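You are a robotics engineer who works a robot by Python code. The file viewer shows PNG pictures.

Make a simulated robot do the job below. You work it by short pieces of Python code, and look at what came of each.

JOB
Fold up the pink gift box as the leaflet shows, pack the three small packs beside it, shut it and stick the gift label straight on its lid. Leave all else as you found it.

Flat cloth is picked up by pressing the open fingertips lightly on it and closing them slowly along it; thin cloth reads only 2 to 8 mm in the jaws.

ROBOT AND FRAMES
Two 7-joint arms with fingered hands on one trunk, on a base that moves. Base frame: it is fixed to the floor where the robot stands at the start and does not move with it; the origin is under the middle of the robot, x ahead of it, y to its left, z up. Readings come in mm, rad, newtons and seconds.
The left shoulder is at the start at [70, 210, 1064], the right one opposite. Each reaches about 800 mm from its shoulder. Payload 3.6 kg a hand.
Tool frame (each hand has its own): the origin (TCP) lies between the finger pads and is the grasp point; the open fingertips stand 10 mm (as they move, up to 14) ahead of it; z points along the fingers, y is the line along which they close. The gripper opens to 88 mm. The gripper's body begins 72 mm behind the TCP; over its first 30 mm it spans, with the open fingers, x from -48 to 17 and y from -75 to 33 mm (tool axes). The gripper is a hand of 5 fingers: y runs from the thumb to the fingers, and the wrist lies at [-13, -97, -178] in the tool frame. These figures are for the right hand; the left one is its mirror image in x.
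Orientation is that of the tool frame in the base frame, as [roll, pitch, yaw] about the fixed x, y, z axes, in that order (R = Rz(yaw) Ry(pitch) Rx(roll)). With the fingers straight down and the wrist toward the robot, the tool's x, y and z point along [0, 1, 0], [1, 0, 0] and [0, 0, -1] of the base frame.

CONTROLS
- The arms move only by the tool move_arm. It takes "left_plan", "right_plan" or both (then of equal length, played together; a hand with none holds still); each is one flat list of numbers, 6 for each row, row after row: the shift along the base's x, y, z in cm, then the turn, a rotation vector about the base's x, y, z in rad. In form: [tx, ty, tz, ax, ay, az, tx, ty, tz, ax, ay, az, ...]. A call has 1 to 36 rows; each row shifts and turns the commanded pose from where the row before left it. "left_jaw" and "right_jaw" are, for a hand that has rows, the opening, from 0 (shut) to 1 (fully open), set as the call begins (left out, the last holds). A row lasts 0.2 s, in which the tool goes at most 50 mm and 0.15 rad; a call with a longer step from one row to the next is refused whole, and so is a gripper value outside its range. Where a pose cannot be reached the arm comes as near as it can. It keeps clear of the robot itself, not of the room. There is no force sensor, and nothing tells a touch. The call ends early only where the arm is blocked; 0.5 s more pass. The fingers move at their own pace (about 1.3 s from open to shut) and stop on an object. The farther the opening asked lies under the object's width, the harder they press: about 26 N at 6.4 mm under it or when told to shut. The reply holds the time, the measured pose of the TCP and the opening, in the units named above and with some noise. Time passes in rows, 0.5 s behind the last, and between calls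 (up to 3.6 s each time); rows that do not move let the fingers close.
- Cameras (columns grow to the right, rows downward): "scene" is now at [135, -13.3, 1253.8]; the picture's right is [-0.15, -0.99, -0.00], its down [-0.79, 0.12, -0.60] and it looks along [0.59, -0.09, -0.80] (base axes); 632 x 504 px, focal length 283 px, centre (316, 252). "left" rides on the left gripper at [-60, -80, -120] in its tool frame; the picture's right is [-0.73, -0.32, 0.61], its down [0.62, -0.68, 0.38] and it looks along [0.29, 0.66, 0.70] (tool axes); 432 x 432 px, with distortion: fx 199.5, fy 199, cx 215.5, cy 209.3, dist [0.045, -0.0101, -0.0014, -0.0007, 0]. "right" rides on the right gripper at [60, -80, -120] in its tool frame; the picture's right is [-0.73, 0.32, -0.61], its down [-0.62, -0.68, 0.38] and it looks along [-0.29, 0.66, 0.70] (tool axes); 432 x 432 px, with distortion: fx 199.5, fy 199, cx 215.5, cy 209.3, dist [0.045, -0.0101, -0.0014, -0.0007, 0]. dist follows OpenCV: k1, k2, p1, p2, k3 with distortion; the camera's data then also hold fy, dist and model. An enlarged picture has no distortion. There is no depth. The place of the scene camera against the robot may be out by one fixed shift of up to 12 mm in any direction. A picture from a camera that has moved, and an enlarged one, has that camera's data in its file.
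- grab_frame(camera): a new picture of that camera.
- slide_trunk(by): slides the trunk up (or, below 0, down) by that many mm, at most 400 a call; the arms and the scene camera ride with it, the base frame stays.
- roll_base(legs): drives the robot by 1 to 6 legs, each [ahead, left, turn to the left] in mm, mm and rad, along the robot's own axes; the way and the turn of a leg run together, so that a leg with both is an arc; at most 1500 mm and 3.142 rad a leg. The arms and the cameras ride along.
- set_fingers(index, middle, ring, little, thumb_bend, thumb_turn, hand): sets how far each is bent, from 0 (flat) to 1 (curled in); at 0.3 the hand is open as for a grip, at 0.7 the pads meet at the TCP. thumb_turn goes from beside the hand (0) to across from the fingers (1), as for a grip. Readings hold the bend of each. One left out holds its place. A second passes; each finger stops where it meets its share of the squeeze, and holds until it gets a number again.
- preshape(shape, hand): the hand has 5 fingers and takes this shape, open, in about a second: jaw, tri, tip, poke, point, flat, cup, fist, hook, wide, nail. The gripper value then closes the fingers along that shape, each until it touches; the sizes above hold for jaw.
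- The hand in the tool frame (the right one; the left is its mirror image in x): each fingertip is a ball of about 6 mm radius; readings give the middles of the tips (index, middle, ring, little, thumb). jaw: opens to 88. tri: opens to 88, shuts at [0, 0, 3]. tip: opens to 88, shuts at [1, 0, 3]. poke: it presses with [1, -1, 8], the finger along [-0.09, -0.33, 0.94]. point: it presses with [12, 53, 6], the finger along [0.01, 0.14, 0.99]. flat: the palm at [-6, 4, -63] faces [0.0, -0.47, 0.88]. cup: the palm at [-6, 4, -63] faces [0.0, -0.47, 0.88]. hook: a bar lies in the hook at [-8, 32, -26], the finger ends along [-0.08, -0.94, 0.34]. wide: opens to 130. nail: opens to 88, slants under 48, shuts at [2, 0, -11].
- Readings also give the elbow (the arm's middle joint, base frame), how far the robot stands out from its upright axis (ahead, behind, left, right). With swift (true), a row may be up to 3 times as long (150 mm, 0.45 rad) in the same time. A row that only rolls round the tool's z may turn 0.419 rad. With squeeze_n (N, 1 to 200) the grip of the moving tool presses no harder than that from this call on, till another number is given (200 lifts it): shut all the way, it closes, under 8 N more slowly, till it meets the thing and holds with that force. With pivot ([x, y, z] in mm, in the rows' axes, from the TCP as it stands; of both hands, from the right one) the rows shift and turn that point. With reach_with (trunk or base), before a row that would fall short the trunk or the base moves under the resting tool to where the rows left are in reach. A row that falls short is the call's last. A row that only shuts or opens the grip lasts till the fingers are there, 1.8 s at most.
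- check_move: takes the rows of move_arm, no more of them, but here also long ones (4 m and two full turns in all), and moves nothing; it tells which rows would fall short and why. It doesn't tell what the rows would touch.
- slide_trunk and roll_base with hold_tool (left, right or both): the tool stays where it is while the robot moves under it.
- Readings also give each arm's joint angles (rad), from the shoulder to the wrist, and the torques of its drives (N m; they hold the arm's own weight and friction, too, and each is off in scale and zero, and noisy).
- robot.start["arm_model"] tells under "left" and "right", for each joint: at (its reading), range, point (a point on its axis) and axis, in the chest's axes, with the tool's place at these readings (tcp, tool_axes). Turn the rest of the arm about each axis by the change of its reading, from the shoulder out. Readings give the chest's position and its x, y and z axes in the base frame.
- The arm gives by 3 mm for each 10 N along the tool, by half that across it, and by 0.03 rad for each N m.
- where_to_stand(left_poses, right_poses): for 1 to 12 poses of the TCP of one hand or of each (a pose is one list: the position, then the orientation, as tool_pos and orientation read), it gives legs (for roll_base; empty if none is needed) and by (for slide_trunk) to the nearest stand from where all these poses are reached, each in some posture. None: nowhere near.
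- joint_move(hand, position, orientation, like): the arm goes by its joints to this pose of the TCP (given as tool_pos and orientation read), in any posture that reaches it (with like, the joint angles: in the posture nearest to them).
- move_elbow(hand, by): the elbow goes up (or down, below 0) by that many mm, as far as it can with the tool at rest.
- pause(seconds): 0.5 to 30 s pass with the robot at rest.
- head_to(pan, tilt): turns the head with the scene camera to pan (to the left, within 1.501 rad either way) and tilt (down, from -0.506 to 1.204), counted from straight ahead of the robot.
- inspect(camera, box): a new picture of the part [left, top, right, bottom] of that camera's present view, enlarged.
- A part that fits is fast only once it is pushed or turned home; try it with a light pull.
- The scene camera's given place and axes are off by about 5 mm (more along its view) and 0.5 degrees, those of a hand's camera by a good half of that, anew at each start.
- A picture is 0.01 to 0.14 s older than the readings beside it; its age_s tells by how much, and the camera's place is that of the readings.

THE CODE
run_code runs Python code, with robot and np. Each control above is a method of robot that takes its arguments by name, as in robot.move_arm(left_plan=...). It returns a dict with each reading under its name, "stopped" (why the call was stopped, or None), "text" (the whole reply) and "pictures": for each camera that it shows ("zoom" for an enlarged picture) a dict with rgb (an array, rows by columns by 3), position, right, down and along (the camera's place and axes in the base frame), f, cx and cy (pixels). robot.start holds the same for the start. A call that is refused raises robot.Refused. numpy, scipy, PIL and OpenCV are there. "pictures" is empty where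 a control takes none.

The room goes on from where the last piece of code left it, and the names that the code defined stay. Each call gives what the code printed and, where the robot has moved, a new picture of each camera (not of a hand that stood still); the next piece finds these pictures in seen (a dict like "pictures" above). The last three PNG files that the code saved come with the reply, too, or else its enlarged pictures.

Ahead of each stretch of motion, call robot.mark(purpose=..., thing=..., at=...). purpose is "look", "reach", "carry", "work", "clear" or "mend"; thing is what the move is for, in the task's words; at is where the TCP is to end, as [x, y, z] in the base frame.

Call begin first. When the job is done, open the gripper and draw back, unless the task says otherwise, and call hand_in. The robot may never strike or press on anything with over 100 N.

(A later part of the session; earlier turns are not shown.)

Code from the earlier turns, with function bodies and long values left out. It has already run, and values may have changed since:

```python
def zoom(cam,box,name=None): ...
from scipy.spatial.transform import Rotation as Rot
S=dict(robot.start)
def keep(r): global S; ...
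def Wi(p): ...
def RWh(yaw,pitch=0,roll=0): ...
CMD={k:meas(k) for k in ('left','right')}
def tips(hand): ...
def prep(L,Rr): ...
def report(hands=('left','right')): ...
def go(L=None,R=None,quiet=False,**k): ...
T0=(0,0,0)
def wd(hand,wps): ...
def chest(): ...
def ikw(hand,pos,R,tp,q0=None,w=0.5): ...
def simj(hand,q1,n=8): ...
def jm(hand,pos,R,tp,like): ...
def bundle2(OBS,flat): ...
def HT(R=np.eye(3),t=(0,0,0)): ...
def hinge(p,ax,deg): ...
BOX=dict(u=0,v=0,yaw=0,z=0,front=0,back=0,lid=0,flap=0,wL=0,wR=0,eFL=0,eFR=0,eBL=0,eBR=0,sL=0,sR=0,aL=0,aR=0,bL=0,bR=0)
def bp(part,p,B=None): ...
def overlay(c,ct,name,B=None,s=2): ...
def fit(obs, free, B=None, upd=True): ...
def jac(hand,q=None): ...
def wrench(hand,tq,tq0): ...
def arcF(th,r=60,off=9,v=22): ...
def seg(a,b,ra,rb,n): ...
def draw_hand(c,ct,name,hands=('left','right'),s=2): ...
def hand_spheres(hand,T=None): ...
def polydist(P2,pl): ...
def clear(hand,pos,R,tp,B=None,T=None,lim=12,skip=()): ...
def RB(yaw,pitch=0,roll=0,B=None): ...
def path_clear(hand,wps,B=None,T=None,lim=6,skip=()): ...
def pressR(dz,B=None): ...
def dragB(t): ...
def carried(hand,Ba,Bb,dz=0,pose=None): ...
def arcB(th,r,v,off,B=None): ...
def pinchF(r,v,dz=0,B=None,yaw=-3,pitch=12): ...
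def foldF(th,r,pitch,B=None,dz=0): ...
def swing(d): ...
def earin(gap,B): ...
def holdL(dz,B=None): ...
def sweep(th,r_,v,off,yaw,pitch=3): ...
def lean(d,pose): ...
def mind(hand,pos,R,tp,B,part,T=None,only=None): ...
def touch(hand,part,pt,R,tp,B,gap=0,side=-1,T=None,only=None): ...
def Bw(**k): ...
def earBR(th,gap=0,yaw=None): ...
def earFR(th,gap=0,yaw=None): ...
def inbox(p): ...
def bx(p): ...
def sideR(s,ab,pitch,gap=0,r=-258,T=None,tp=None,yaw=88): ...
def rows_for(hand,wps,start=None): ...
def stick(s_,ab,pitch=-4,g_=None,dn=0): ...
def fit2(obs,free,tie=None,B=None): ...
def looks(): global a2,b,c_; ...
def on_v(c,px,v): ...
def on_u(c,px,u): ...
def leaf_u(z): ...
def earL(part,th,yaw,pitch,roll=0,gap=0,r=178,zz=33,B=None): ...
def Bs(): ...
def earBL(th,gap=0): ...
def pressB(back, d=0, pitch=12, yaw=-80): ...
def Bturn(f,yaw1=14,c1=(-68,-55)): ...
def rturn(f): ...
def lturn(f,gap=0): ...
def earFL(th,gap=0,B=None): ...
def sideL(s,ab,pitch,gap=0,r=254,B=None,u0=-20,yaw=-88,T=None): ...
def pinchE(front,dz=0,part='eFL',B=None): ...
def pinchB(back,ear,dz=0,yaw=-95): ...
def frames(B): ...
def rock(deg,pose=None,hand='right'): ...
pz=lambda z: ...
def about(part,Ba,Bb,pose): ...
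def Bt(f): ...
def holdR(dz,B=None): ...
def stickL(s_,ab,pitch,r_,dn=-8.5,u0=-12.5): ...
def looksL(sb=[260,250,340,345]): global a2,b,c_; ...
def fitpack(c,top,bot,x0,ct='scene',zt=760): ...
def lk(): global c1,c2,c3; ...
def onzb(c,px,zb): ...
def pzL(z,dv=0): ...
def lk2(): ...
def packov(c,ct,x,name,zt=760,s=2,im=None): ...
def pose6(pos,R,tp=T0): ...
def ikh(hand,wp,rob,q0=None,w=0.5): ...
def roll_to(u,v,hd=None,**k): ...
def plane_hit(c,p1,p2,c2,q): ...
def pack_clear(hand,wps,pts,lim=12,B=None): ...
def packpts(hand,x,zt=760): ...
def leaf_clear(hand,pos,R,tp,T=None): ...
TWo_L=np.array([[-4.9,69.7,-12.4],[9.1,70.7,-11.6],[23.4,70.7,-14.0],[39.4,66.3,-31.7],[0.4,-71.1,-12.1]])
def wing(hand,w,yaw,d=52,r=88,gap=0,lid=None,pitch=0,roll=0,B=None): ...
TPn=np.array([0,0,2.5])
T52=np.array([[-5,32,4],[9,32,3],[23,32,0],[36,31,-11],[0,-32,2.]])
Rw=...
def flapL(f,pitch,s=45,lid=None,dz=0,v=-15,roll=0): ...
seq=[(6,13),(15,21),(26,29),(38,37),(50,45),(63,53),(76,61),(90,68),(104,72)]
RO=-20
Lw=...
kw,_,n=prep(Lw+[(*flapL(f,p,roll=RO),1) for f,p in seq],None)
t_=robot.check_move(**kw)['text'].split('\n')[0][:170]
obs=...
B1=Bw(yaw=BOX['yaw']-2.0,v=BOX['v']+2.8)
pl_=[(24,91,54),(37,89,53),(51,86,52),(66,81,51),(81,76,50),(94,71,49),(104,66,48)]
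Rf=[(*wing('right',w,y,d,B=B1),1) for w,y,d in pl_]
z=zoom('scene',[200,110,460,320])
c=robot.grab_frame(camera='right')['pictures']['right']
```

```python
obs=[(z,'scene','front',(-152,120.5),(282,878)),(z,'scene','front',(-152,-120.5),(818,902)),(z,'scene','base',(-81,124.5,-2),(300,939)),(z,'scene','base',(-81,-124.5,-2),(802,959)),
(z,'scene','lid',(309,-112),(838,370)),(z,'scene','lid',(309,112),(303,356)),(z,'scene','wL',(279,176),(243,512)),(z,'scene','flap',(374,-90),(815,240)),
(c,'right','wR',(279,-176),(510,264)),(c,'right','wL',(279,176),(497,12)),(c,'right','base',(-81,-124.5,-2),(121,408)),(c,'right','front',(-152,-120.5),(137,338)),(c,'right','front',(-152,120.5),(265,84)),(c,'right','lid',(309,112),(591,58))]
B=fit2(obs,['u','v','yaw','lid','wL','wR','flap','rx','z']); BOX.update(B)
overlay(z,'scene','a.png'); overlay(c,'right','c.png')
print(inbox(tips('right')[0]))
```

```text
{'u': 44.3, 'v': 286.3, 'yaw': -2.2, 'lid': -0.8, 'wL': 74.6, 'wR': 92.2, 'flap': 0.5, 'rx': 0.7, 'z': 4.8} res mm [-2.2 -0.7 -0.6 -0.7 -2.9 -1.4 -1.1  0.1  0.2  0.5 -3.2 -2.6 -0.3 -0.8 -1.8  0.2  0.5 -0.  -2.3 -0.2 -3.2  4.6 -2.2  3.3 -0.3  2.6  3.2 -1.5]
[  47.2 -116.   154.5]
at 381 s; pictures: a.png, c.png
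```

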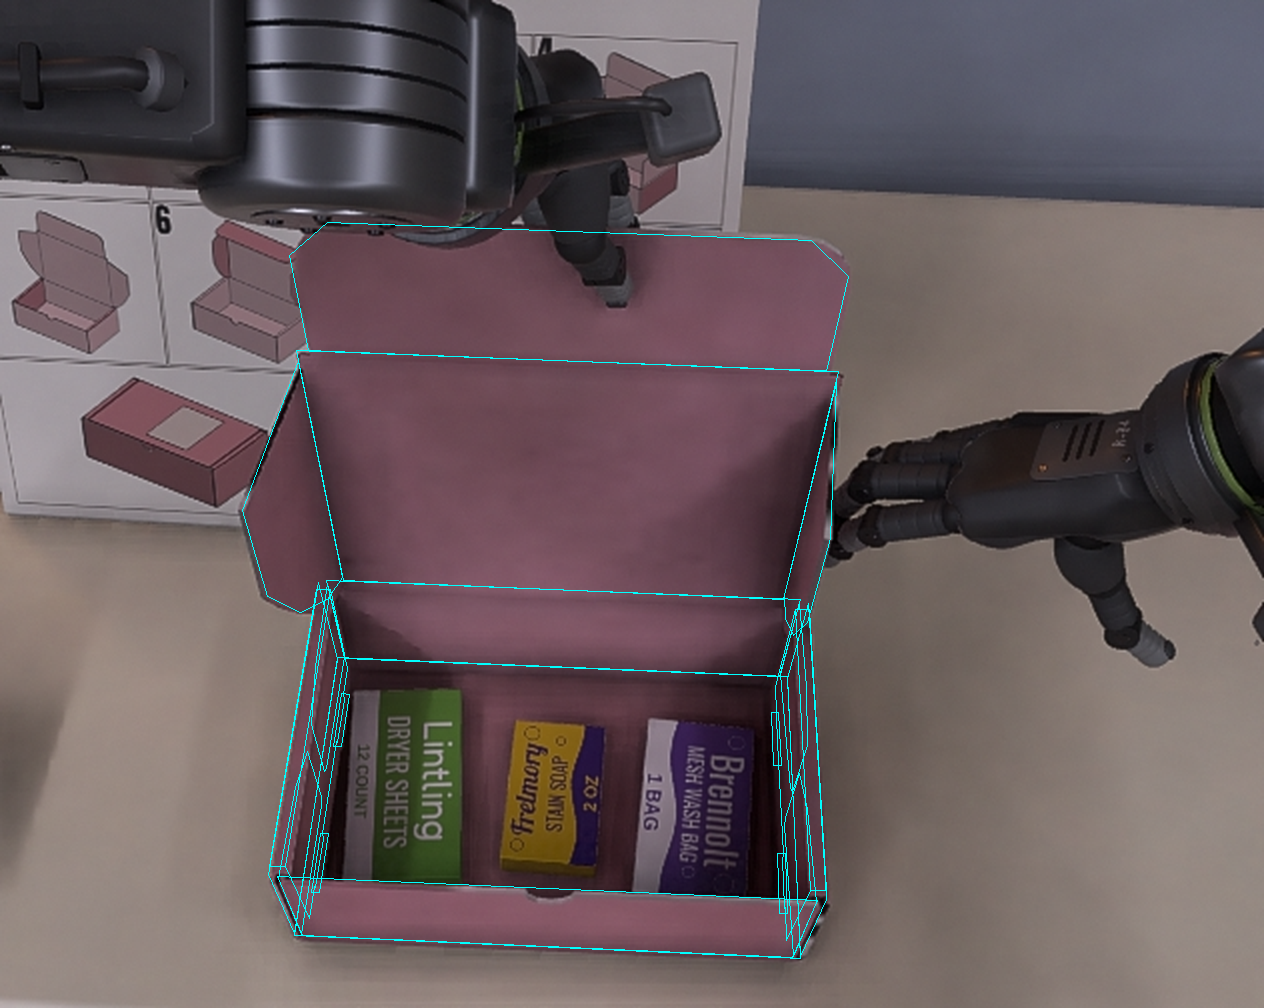

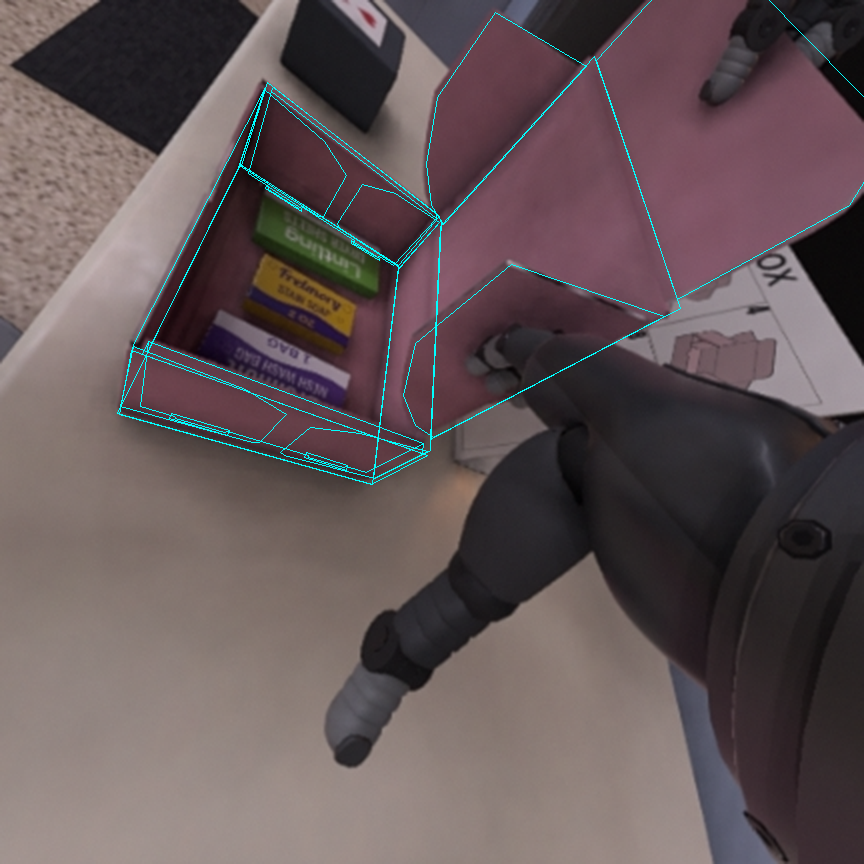

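```python
BOX.update(z=0,rx=0,flap=0,u=46)
Rw=[(*wing('right',80,70,38),1),(*wing('right',64,74,42,gap=2),1),(*wing('right',60,76,48,gap=14),1)]
pl,Rl=CMD['left']; P0=Wi(pl+Rl@TPn); eu=frames(BOX)['base'][:3,0]; C0=P0-[0,0,45]
def flapP(f,pitch,s=45,n=0):
    f_=np.radians(f); d=-np.sin(f_)*eu+np.cos(f_)*np.array([0,0,1.]); nn=np.cos(f_)*eu+np.sin(f_)*np.array([0,0,1.])
    return (C0+s*d+n*nn,RWh(-1.3,pitch)@Rot.from_euler('y',RO,degrees=True).as_matrix(),TPn)
seq=[(0,5),(0,5),(3,13),(9,21),(18,29),(29,37),(41,45),(53,52),(66,59),(79,65),(92,70),(105,74)]
Lw=[(*flapP(f,p),1) for f,p in seq]
t_=robot.check_move(**prep(Lw,Rw)[0])['text'].split('\n')[0][:200]; print(t_)
print(clear('left',*Lw[-1][:3],Bw(flap=105,wR=62),lim=20))
if 'every row' in t_:
    robot.mark(purpose='work',thing='fold in the front flap of the lid',at=pose6(*Lw[-1][:3])[:3])
    r=go(Lw,Rw)
    BOX.update(flap=105,wR=63)
    z=zoom('scene',[200,110,460,320]); overlay(z,'scene','a.png')
    c=robot.grab_frame(camera='right')['pictures']['right']; overlay(c,'right','c.png')
```

```text
every row is in reach
{'flap:f1': -6.1, 'flap:f2': -6.0, 'flap:f0': -5.4, 'flap:f3': -6.1, 'flap:thumb': -3.5}
left tcp [ 88.5 263.3 989.1] err [-2.9 -1.8  9.1] rot [ 0.3 -1.8  0.1] w 0.0 elbow [-117.1  620.4 1028.9]
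   tips [[89.3, 256.6, 991.4], [96.7, 270.5, 991.6], [98.2, 284.9, 991.9], [92.5, 299.1, 992.2], [88.1, 261.3, 981.4]]
   q [0.901, 0.515, -1.777, 1.909, -1.246, -1.377, 2.033] tq [2.55, 4.86, -3.01, -1.08, 3.3, 0.9, 0.29] bend [0.7, 0.7, 0.7, 0.71, 0.69, 1.0]
right tcp [ 80.   58.9 910.7] err [ 0.  -1.6 -0.8] rot [ 0.1  0.2 -0.2] w 129.6 elbow [-182.1 -186.6 1131.6]
   tips [[95.6, 127.2, 922.4], [108.8, 124.9, 921.6], [122.3, 120.1, 924.7], [134.7, 110.4, 941.6], [60.0, -9.3, 923.8]]
   q [1.042, 1.089, -1.265, 1.756, 1.761, -0.956, -0.808] tq [9.89, 3.59, 6.75, 1.07, 0.36, 0.33, -0.12] bend [0.13, 0.15, 0.12, 0.0, 0.0, 1.0]
at 385 s; pictures: scene, right, left, a.png, c.png
```

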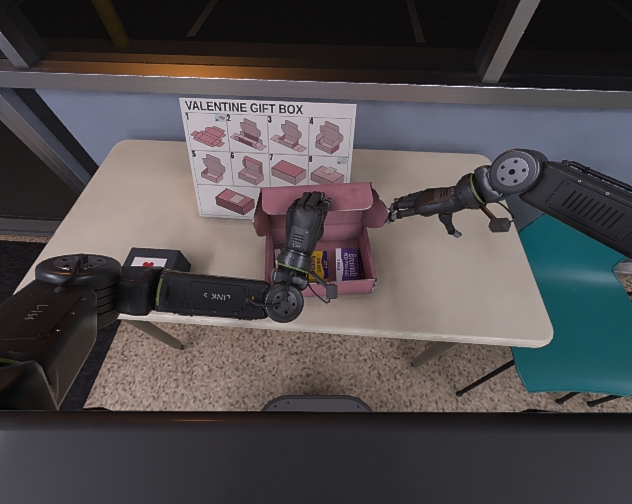

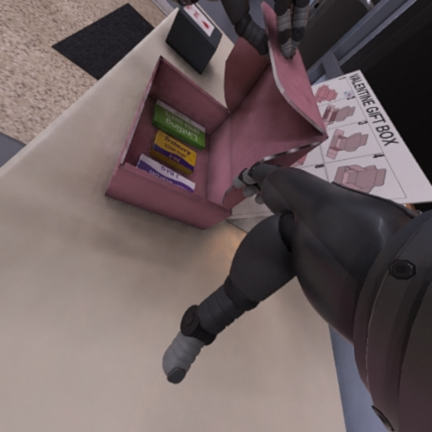

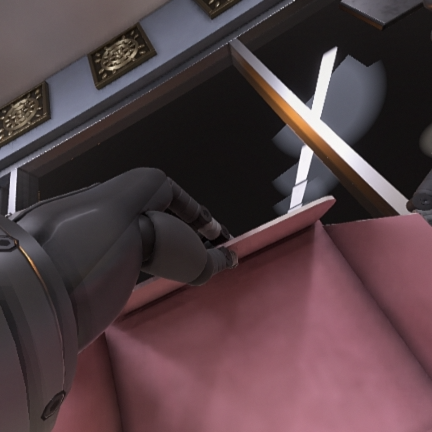

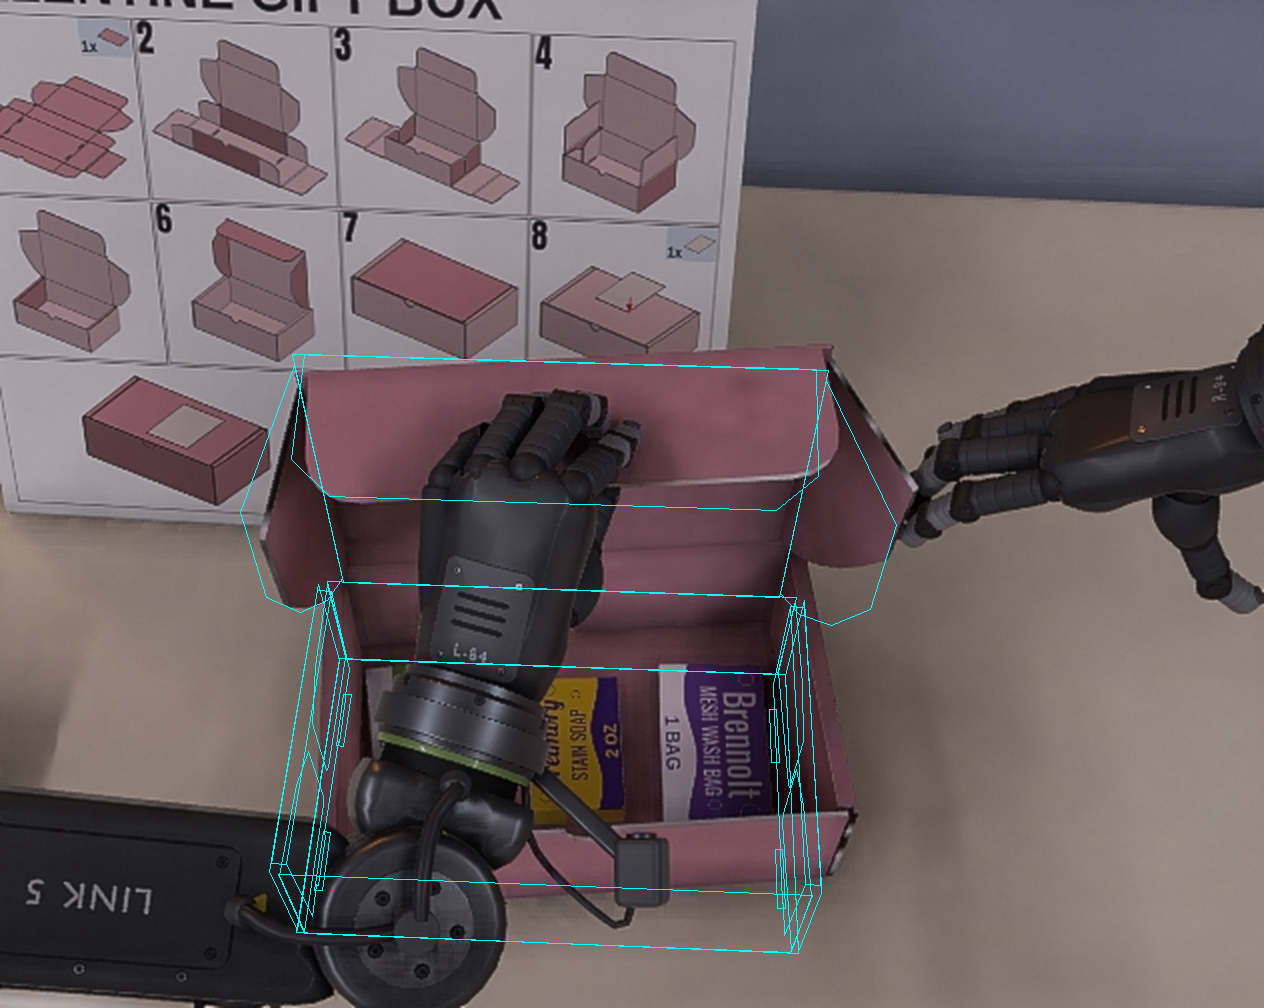

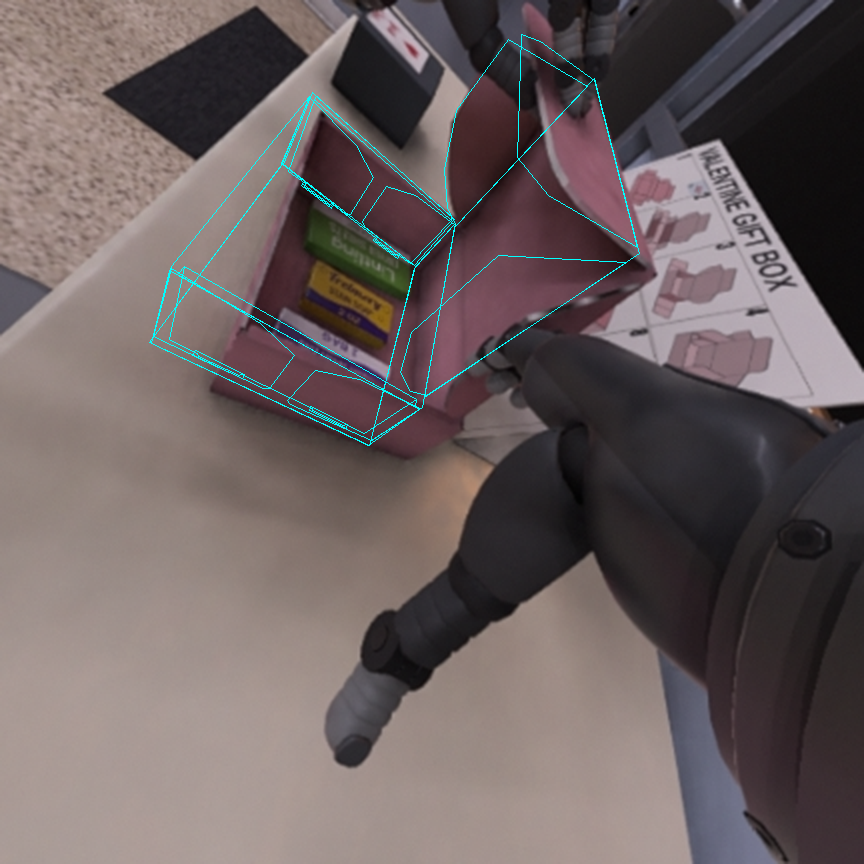

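```python
obs=[(z,'scene','front',(-152,-120.5),(846,812)),(z,'scene','base',(-81,-124.5,-2),(832,874)),(z,'scene','lid',(309,-112),(832,346)),(z,'scene','lid',(309,112),(299,374)),(z,'scene','wL',(279,176),(263,533)),(z,'scene','wR',(279,-176),(916,486)),(z,'scene','flap',(374,-90),(795,474)),
(c,'right','base',(-81,-124.5,-2),(211,388)),(c,'right','base',(81,-124.5,-2),(405,459)),(c,'right','front',(-152,-120.5),(243,327)),(c,'right','front',(-152,120.5),(320,113)),(c,'right','lid',(309,-112),(655,268)),(c,'right','flap',(374,-90),(549,160))]
B=fit2(obs,['u','v','yaw','lid','wL','wR','flap']); BOX.update(B)
overlay(z,'scene','a.png'); overlay(c,'right','c.png')
F=frames(BOX)['flap']; print([((t-F[:3,3])@F[:3,:3]).round(1) for t in tips('left')]); print(bp('flap',(309,0)))
```

```text
{'u': 72.7, 'v': 278.2, 'yaw': 4.1, 'lid': 8.3, 'wL': 75.0, 'wR': 54.4, 'flap': 86.0} res mm [-2.8  1.1 -4.3  2.2 -3.3  0.5 -3.4 -0.1 -0.6  3.4  0.   0.   0.1  0.  -3.7  3.4  2.   2.8 -2.2  1.3 -0.5  4.4 -1.   3.   1.5  1.3]
[array([356.4, -22.7,  -4.4]), array([348. ,  -9.3,  -4.1]), array([345.5,   4.9,  -4.3]), array([350.1,  19.5,  -4.8]), array([357.8, -17.9,   5.5])]
[135.1 282.6 989.7]
at 385 s; pictures: a.png, c.png
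```

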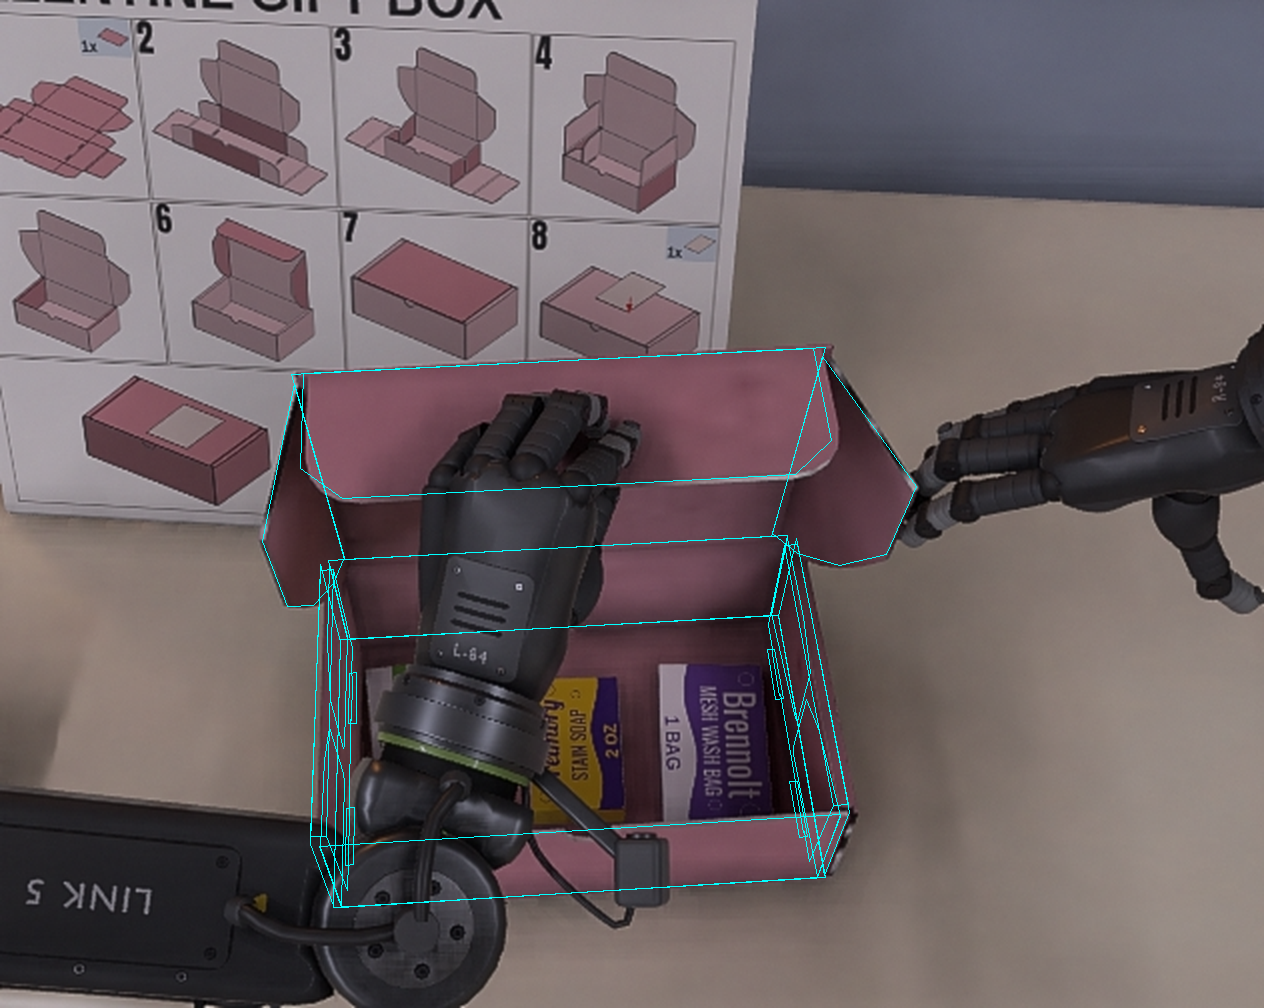

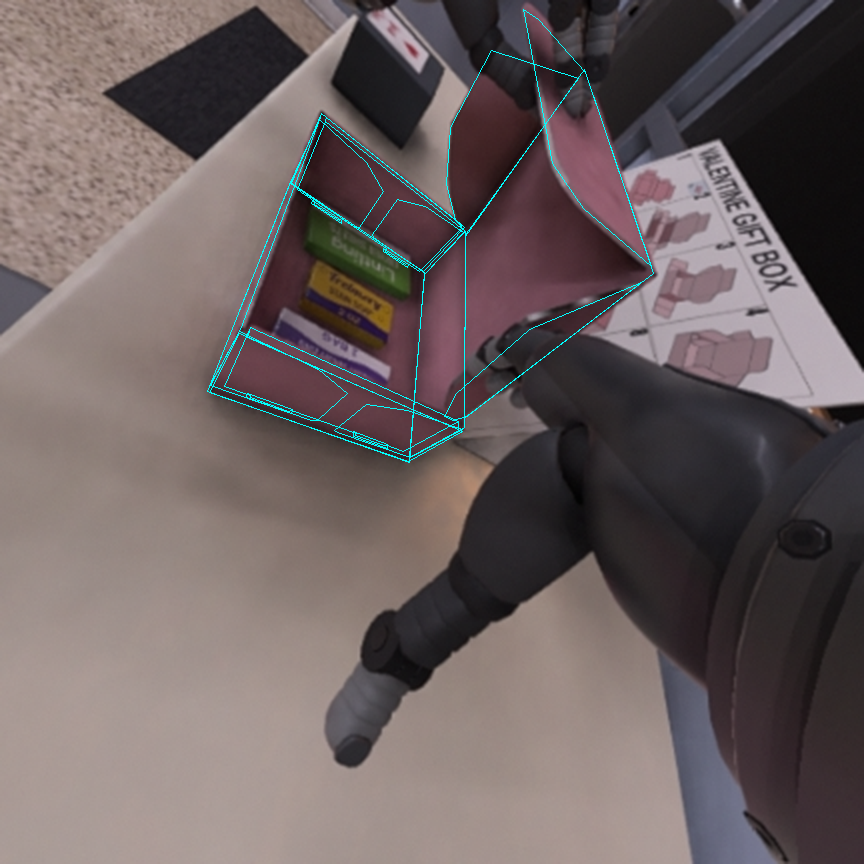

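```python
r=keep(robot.set_fingers(thumb_bend=0.33,hand='left')); report(('left',))
z=zoom('scene',[200,110,460,320]); c=robot.grab_frame(camera='right')['pictures']['right']
B=Bw(flap=98); overlay(z,'scene','a.png',B); overlay(c,'right','c.png',B)
```

```text
left tcp [ 89.6 264.2 984.1] err [-1.8 -0.9  4.1] rot [ 0.  -0.4 -0.2] w 36.0 elbow [-115.6  618.5 1029.4]
   tips [[91.7, 257.0, 986.8], [99.1, 270.5, 986.5], [100.2, 284.9, 987.0], [95.1, 301.2, 986.1], [80.2, 267.8, 938.0]]
   q [0.897, 0.518, -1.777, 1.913, -1.23, -1.368, 2.042] tq [8.16, 2.47, 1.93, 2.07, 0.36, -0.02, 0.04] bend [0.7, 0.69, 0.69, 0.71, 0.33, 1.0]
at 386 s; pictures: scene, left, a.png, c.png
```

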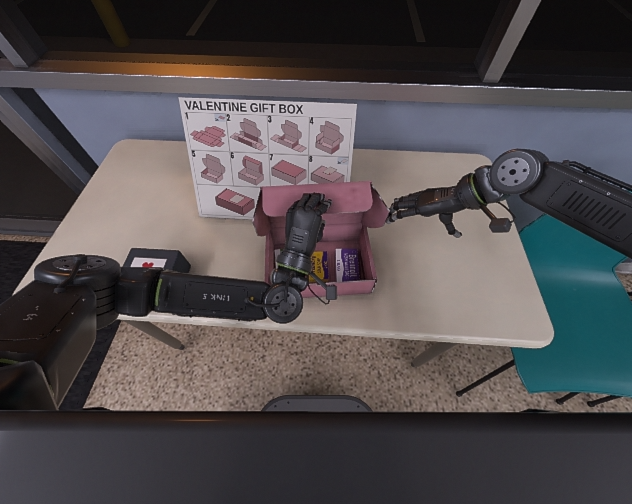

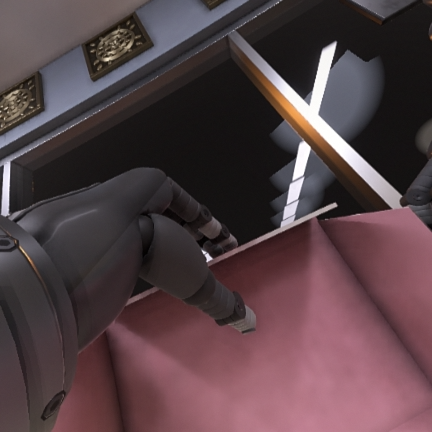

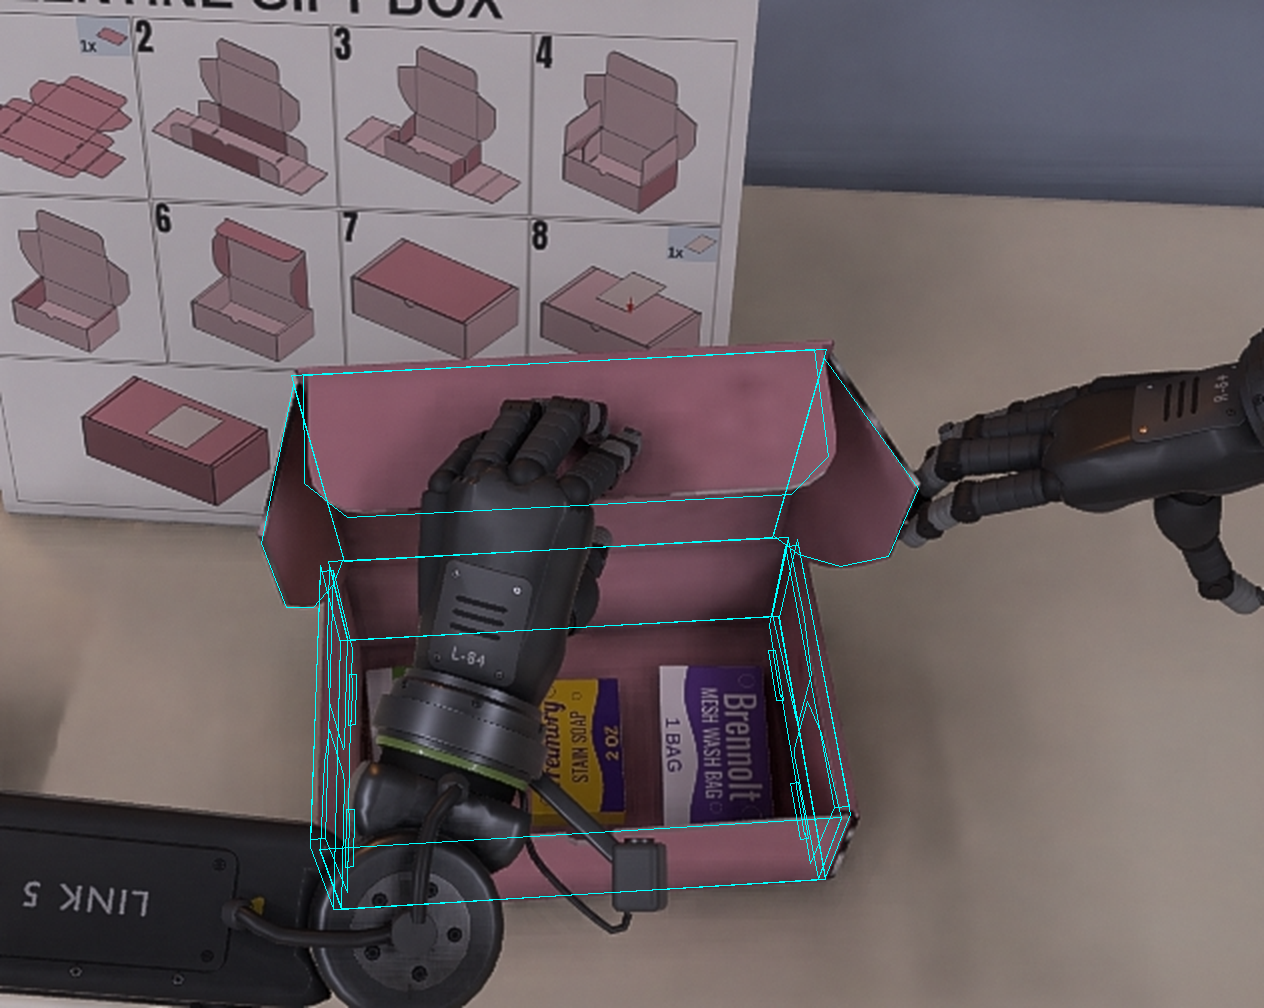

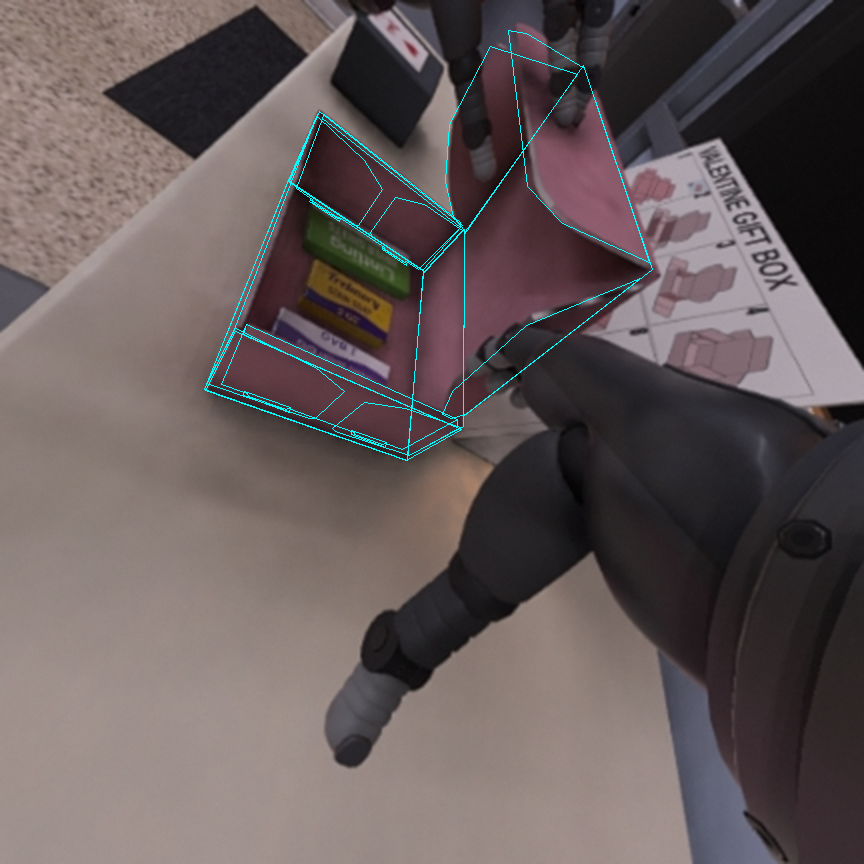

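```python
pl,Rl=CMD['left']; P1=Wi(pl+Rl@TPn); print(P1)
RY20=Rot.from_euler('y',RO,degrees=True).as_matrix()
B2=Bw(lid=5,flap=68,wL=73,wR=60)
Lw=[(P1+[2,0,-7],Rl,TPn,2),(P1+[-1,0,12],RWh(-1.3,70)@RY20,TPn,1),(P1+[3,0,36],RWh(-1.3,63)@RY20,TPn,1),(P1+[-6,3,52],RWh(-2,56)@RY20,TPn,1),(np.array([35,290,1040.]),RWh(-8,46)@RY20,T0,2),(np.array([25,400,1030.]),RWh(-32,26,-12),T0,4),(np.array([60,500,975.]),RWh(-58,8,-4),T0,4),(*wing('left',73,76,47,r=105,gap=30,B=B2),2),(*wing('left',73,76,47,r=105,gap=12,B=B2),1)]
pr,Rr=CMD['right']
Rw=[(Wi(pr)+[0,-22,0],Rr,T0,2),(Wi(pr)+[0,-22,0],Rr,T0,8),(*wing('right',60,78,47,r=105,gap=22,B=B2),3),(*wing('right',60,78,47,r=105,gap=12,B=B2),1)]
_,ps=rows_for('left',Lw); Tn_=np.array(S['left_fingertips'])
for i,(p,R) in enumerate(ps):
    for T_,nm in ((Tn_,'now'),(TWo_L,'open')):
        if (i>=4 if nm=='now' else i>=6):
            c_=clear('left',Wi(p),R,T0,B2,T_,10)
            if c_: print(i+1,nm,c_)
print(robot.check_move(**prep(Lw,Rw)[0])['text'].split('\n')[0][:250],len(ps)); print(wd('left',Lw))
```

```text
[ 93.7 264.2 979.3]
left hand would fall short: row 8, 9, 10, 11 (row 8: joint 4 at its end (1 is at the shoulder); short by 5.0 mm and 0.017 rad; another posture of the arm reaches the last pose; with reach_with the robot looks for a place from which the rows are in re 19
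[398. 401. 376. 347. 317. 283. 252. 239. 234. 237. 247. 272. 298. 324. 351. 377. 404. 429. 421.]
at 386 s; pictures: scene
```

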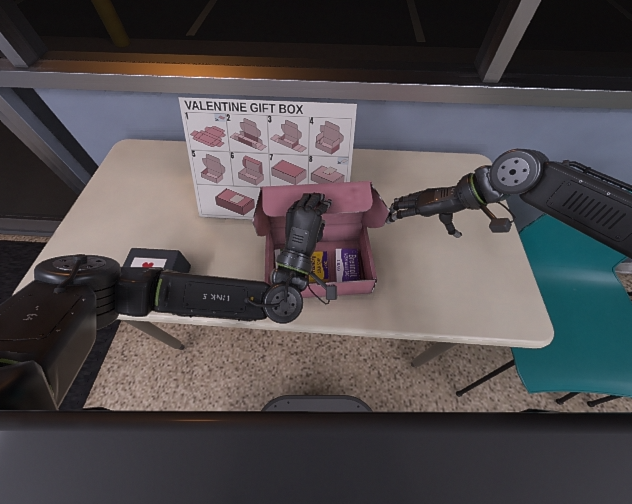

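```python
Lw=[(P1+[2,0,-7],Rl,TPn,2),(P1+[-1,0,12],RWh(-1.3,70)@RY20,TPn,1),(P1+[3,0,36],RWh(-1.3,63)@RY20,TPn,1),(P1+[-4,4,54],RWh(-2,55)@RY20,TPn,1),(np.array([80,315,1040.]),RWh(-10,40)@RY20,T0,2),(np.array([75,430,1036.]),RWh(-36,20,-12),T0,4),(np.array([85,520,985.]),RWh(-60,6,-4),T0,3),(*wing('left',73,76,47,r=105,gap=30,B=B2),2),(*wing('left',73,76,47,r=105,gap=12,B=B2),1)]
_,ps=rows_for('left',Lw)
for i,(p,R) in enumerate(ps):
    for T_,nm in ((Tn_,'now'),(TWo_L,'open')):
        if (i>=4 if nm=='now' else i>=5):
            c_=clear('left',Wi(p),R,T0,B2,T_,10)
            if c_: print(i+1,nm,c_)
t_=robot.check_move(**prep(Lw,Rw)[0])['text'].split('\n')[0][:250]; print(t_,len(ps)); print(wd('left',Lw))
```

```text
every row is in reach 19
[398. 401. 376. 347. 316. 299. 287. 279. 277. 284. 298. 317. 340. 364. 388. 410. 420. 429. 421.]
at 386 s; pictures: scene
```

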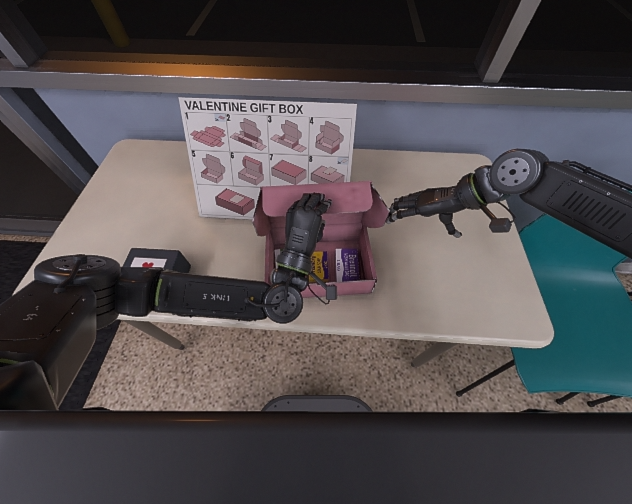

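```python
r=go(Lw[:1],Rw[:1],quiet=True)
robot.mark(purpose='reach',thing='both wings of the lid',at=pose6(*Lw[-1][:3])[:3])
r=go(Lw[1:],Rw[1:],left_jaw=1.0)
BOX.update(B2)
z=zoom('scene',[200,110,460,320]); overlay(z,'scene','a.png')
cL=robot.grab_frame(camera='left')['pictures']['left']; overlay(cL,'left','b.png')
c=robot.grab_frame(camera='right')['pictures']['right']; overlay(c,'right','c.png')
```

```text
left tcp [ 80.8 494.6 924.1] err [-0.7  1.1 -0.5] rot [ 0.2 -0.1  0.1] w 129.4 elbow [-173.1  756.1 1178.1]
   tips [[98.3, 426.0, 935.5], [112.1, 429.2, 935.4], [124.5, 434.4, 938.0], [137.3, 444.7, 954.7], [58.2, 560.9, 936.8]]
   q [1.403, 1.103, -1.689, 1.803, 1.874, -0.805, -0.763] tq [10.1, 1.73, 4.39, 0.5, 0.3, 0.38, 0.04] bend [0.13, 0.15, 0.12, 0.0, 0.0, 1.0]
right tcp [123.8  58.4 924.3] err [ 0.6 -0.3 -0.9] rot [ 0.3 -0.   0. ] w 129.6 elbow [-147.  -164.4 1128.3]
   tips [[129.1, 128.2, 936.3], [142.5, 127.9, 935.6], [156.6, 125.1, 938.7], [170.2, 117.2, 955.7], [114.0, -12.1, 937.0]]
   q [1.108, 0.948, -1.227, 1.508, 1.862, -1.14, -1.049] tq [11.16, 3.95, 6.85, 1.5, 0.4, 0.2, -0.1] bend [0.13, 0.15, 0.12, 0.0, 0.0, 1.0]
at 392 s; pictures: scene, right, left, a.png, b.png, c.png
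```

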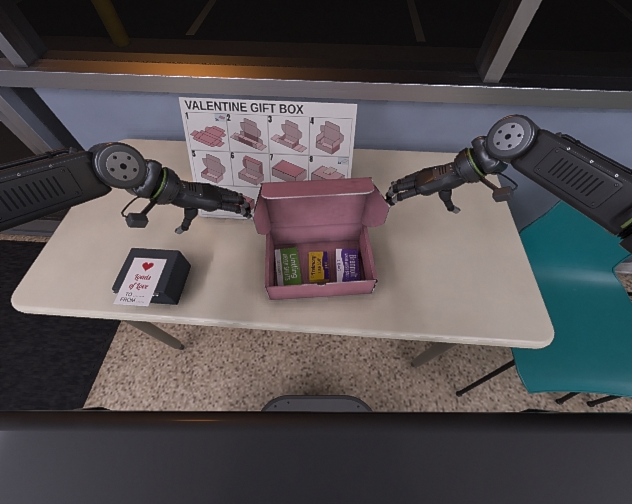

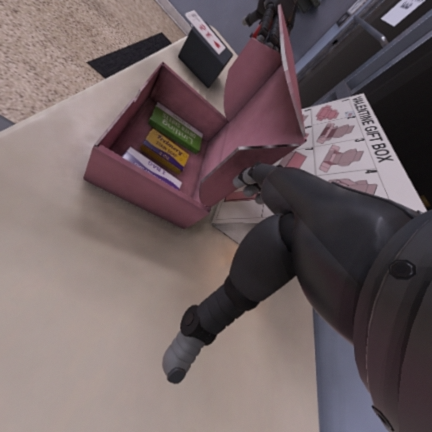

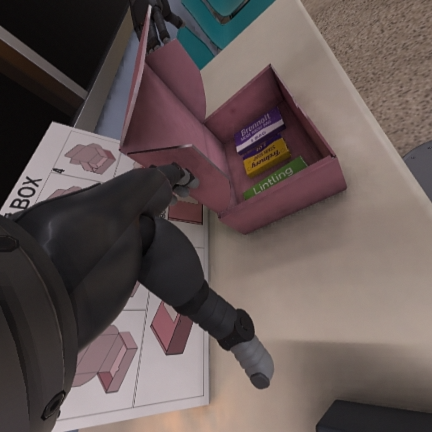

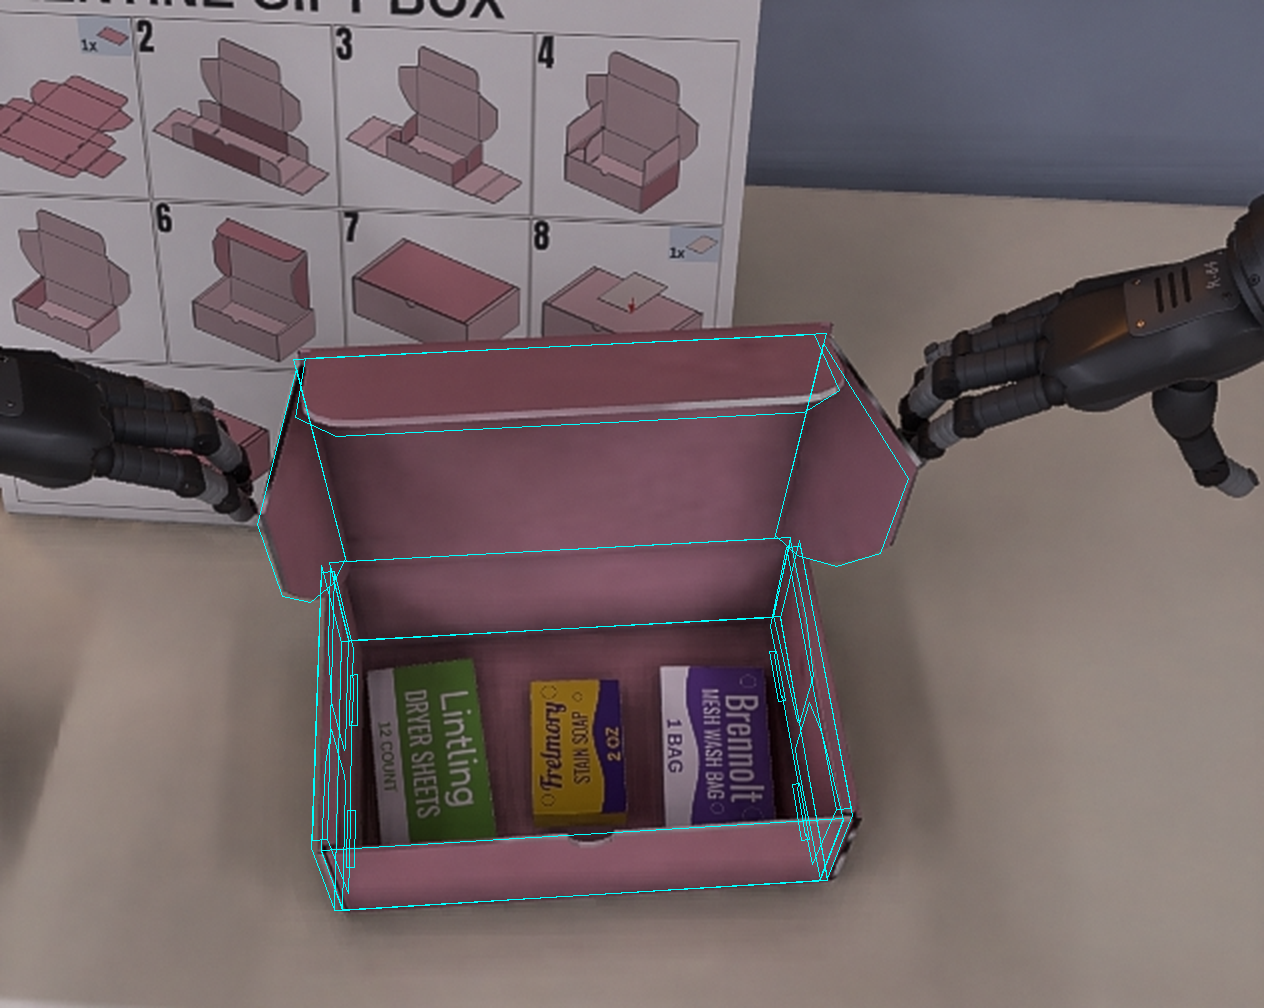

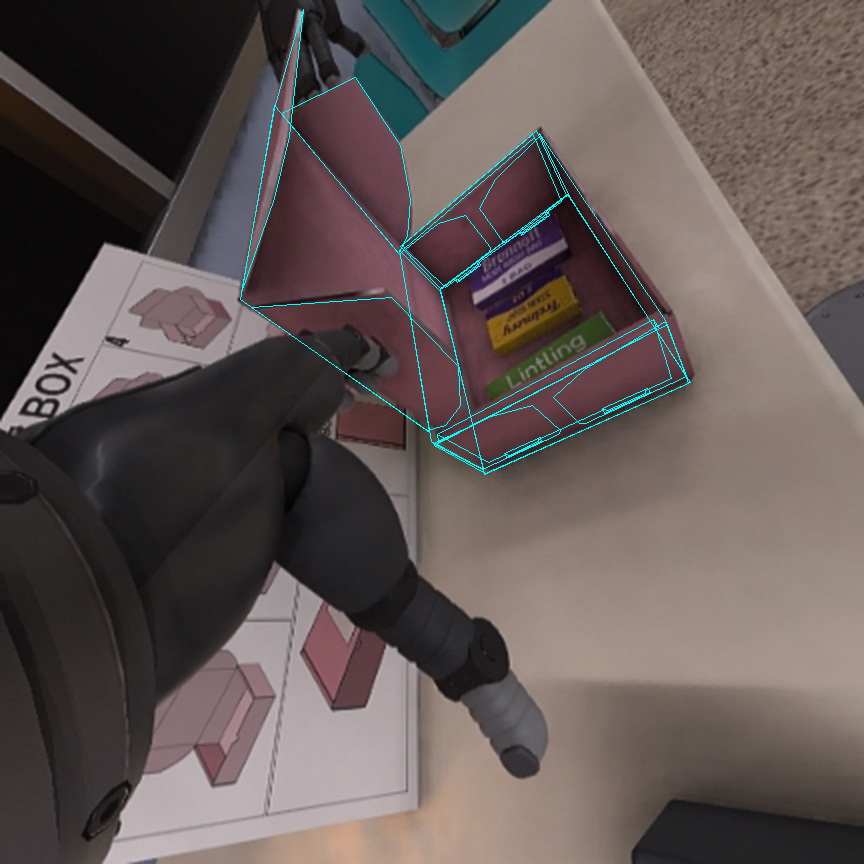

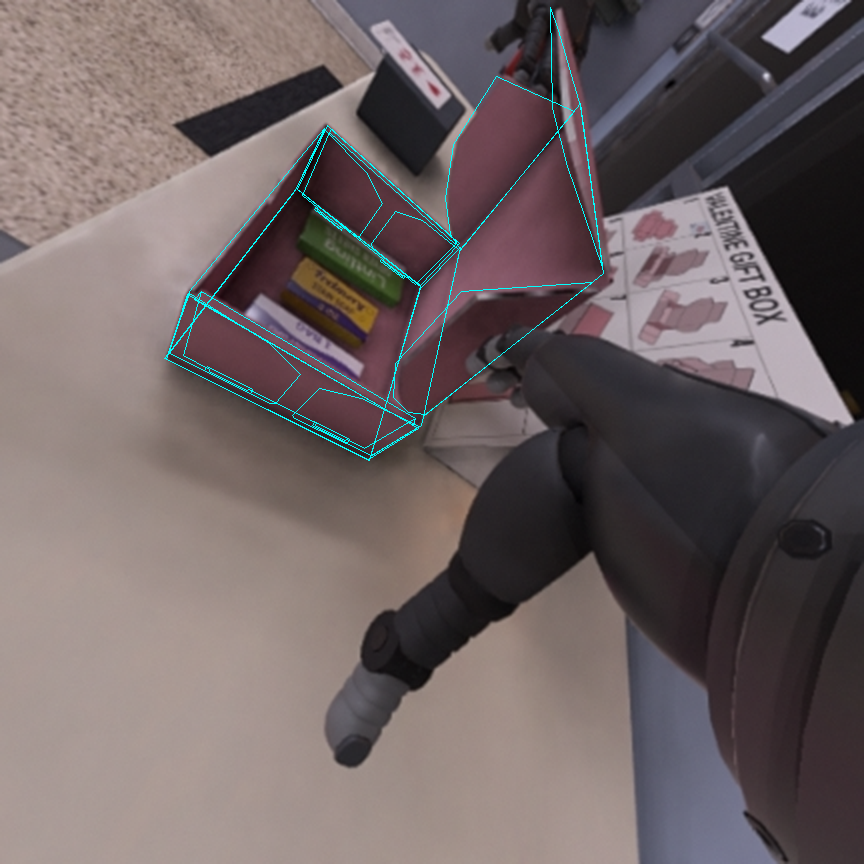

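```python
obs=[(z,'scene','front',(-152,-120.5),(849,815)),(z,'scene','front',(-152,120.5),(326,845)),(z,'scene','base',(-81,-124.5,-2),(834,877)),(z,'scene','base',(-81,124.5,-2),(342,909)),(z,'scene','lid',(309,-112,-2),(831,324)),(z,'scene','lid',(309,112,-2),(299,352)),(z,'scene','wL',(279,176),(261,515)),(z,'scene','wR',(279,-176),(918,463)),(z,'scene','flap',(374,-90),(808,400)),(z,'scene','flap',(374,90),(335,425)),
(c,'right','base',(-81,-124.5,-2),(168,357)),(c,'right','wR',(279,-176),(475,296)),(c,'right','wL',(279,176),(499,76)),(c,'right','front',(-152,120.5),(327,126)),
(cL,'left','wL',(279,176),(384,291)),(cL,'left','wR',(279,-176),(352,79)),(cL,'left','base',(-81,124.5,-2),(692,376)),(cL,'left','base',(81,124.5,-2),(487,470))]
BOX.update(fit2(obs,['u','v','yaw','lid','wL','wR','flap']))
l0=BOX['lid']
sch=[(BOX['wL'],BOX['wR'],l0,75,78,47,48),(83,66,l0,73,76,47,48),(91,77,l0,70,73,46.5,47),(98,88,l0+1,67,70,46,46),(103,97,l0+3,65,68,45.5,45),(104,98,13,65,68,45.5,45),(104,98,22,65,68,45.5,45)]
def both(sch,r=105,B=None):
    return [(*wing('left',a,yl,dl,r=r,lid=l,B=B),1) for a,b,l,yl,yr,dl,dr in sch],[(*wing('right',b,yr,dr,r=r,lid=l,B=B),1) for a,b,l,yl,yr,dl,dr in sch]
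Lw,Rw=both(sch)
print([inbox(w[0]).round() for w in Lw],[inbox(w[0]).round() for w in Rw])
robot.mark(purpose='work',thing='shut the lid, wings inside the side walls',at=pose6(*Rw[-1][:3])[:3])
r=go(Lw,Rw)
BOX.update(wL=104,wR=98,lid=22)
def look3():
    global z,c,cL
    z=zoom('scene',[220,150,420,320]); overlay(z,'scene','a.png')
    cL=zoom('left',[100,30,400,330]); overlay(cL,'left','b.png')
    c=zoom('right',[30,30,330,330]); overlay(c,'right','c.png')
look3()
```

```text
{'u': 73.0, 'v': 276.4, 'yaw': 4.4, 'lid': 3.8, 'wL': 73.8, 'wR': 58.3, 'flap': 67.4} res mm [-0.6  0.5 -0.3  2.5 -1.8  1.3 -1.3  1.9 -2.  -0.8 -1.  -0.9  0.5  1.4 -1.5  2.1 -0.3 -0.2  1.8 -0.  -3.7  4.6 -2.   2.  -0.2  1.5 -4.4  2.9  0.5
  1.4 -2.2 -0.5 -1.9  3.8 -1.6  2.3]
[array([ 34., 133., 175.]), array([ 32., 126., 175.]), array([ 30., 120., 175.]), array([ 29., 114., 174.]), array([ 26., 110., 172.]), array([ 15., 109., 165.]), array([  1., 109., 153.])] [array([  41., -144.,  175.]), array([  37., -139.,  175.]), array([  33., -131.,  175.]), array([  30., -122.,  174.]), array([  26., -115.,  172.]), array([  16., -114.,  165.]), array([   2., -114.,  154.])]
left tcp [ 35.9 448.  905.2] err [-0.3 -0.6  1.1] rot [ 0.2 -0.2 -0.2] w 129.5 elbow [-179.7  755.7 1171.3]
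   tips [[65.7, 382.5, 917.8], [78.2, 390.3, 916.3], [90.3, 397.3, 919.2], [100.8, 409.8, 936.0], [0.7, 509.9, 918.2]]
   q [1.386, 1.122, -1.778, 2.073, 1.37, -0.642, -0.103] tq [9.17, 1.83, 4.02, 1.42, 0.24, 0.54, -0.01] bend [0.13, 0.15, 0.12, 0.0, 0.0, 1.0]
right tcp [ 67.1  92.7 902.9] err [-0.1 -2.1 -1.3] rot [ 0.1  0.  -0. ] w 129.7 elbow [-181.5 -184.5 1128.7]
   tips [[83.7, 162.9, 916.3], [97.4, 158.0, 913.9], [110.8, 152.9, 917.0], [122.8, 143.4, 935.3], [45.6, 24.9, 915.9]]
   q [1.021, 1.07, -1.279, 1.857, 1.639, -0.901, -0.642] tq [9.18, 3.12, 6.47, 1.47, 0.35, 0.35, -0.17] bend [0.12, 0.15, 0.12, 0.0, 0.0, 1.0]
at 394 s; pictures: scene, right, left, a.png, b.png, c.png
```

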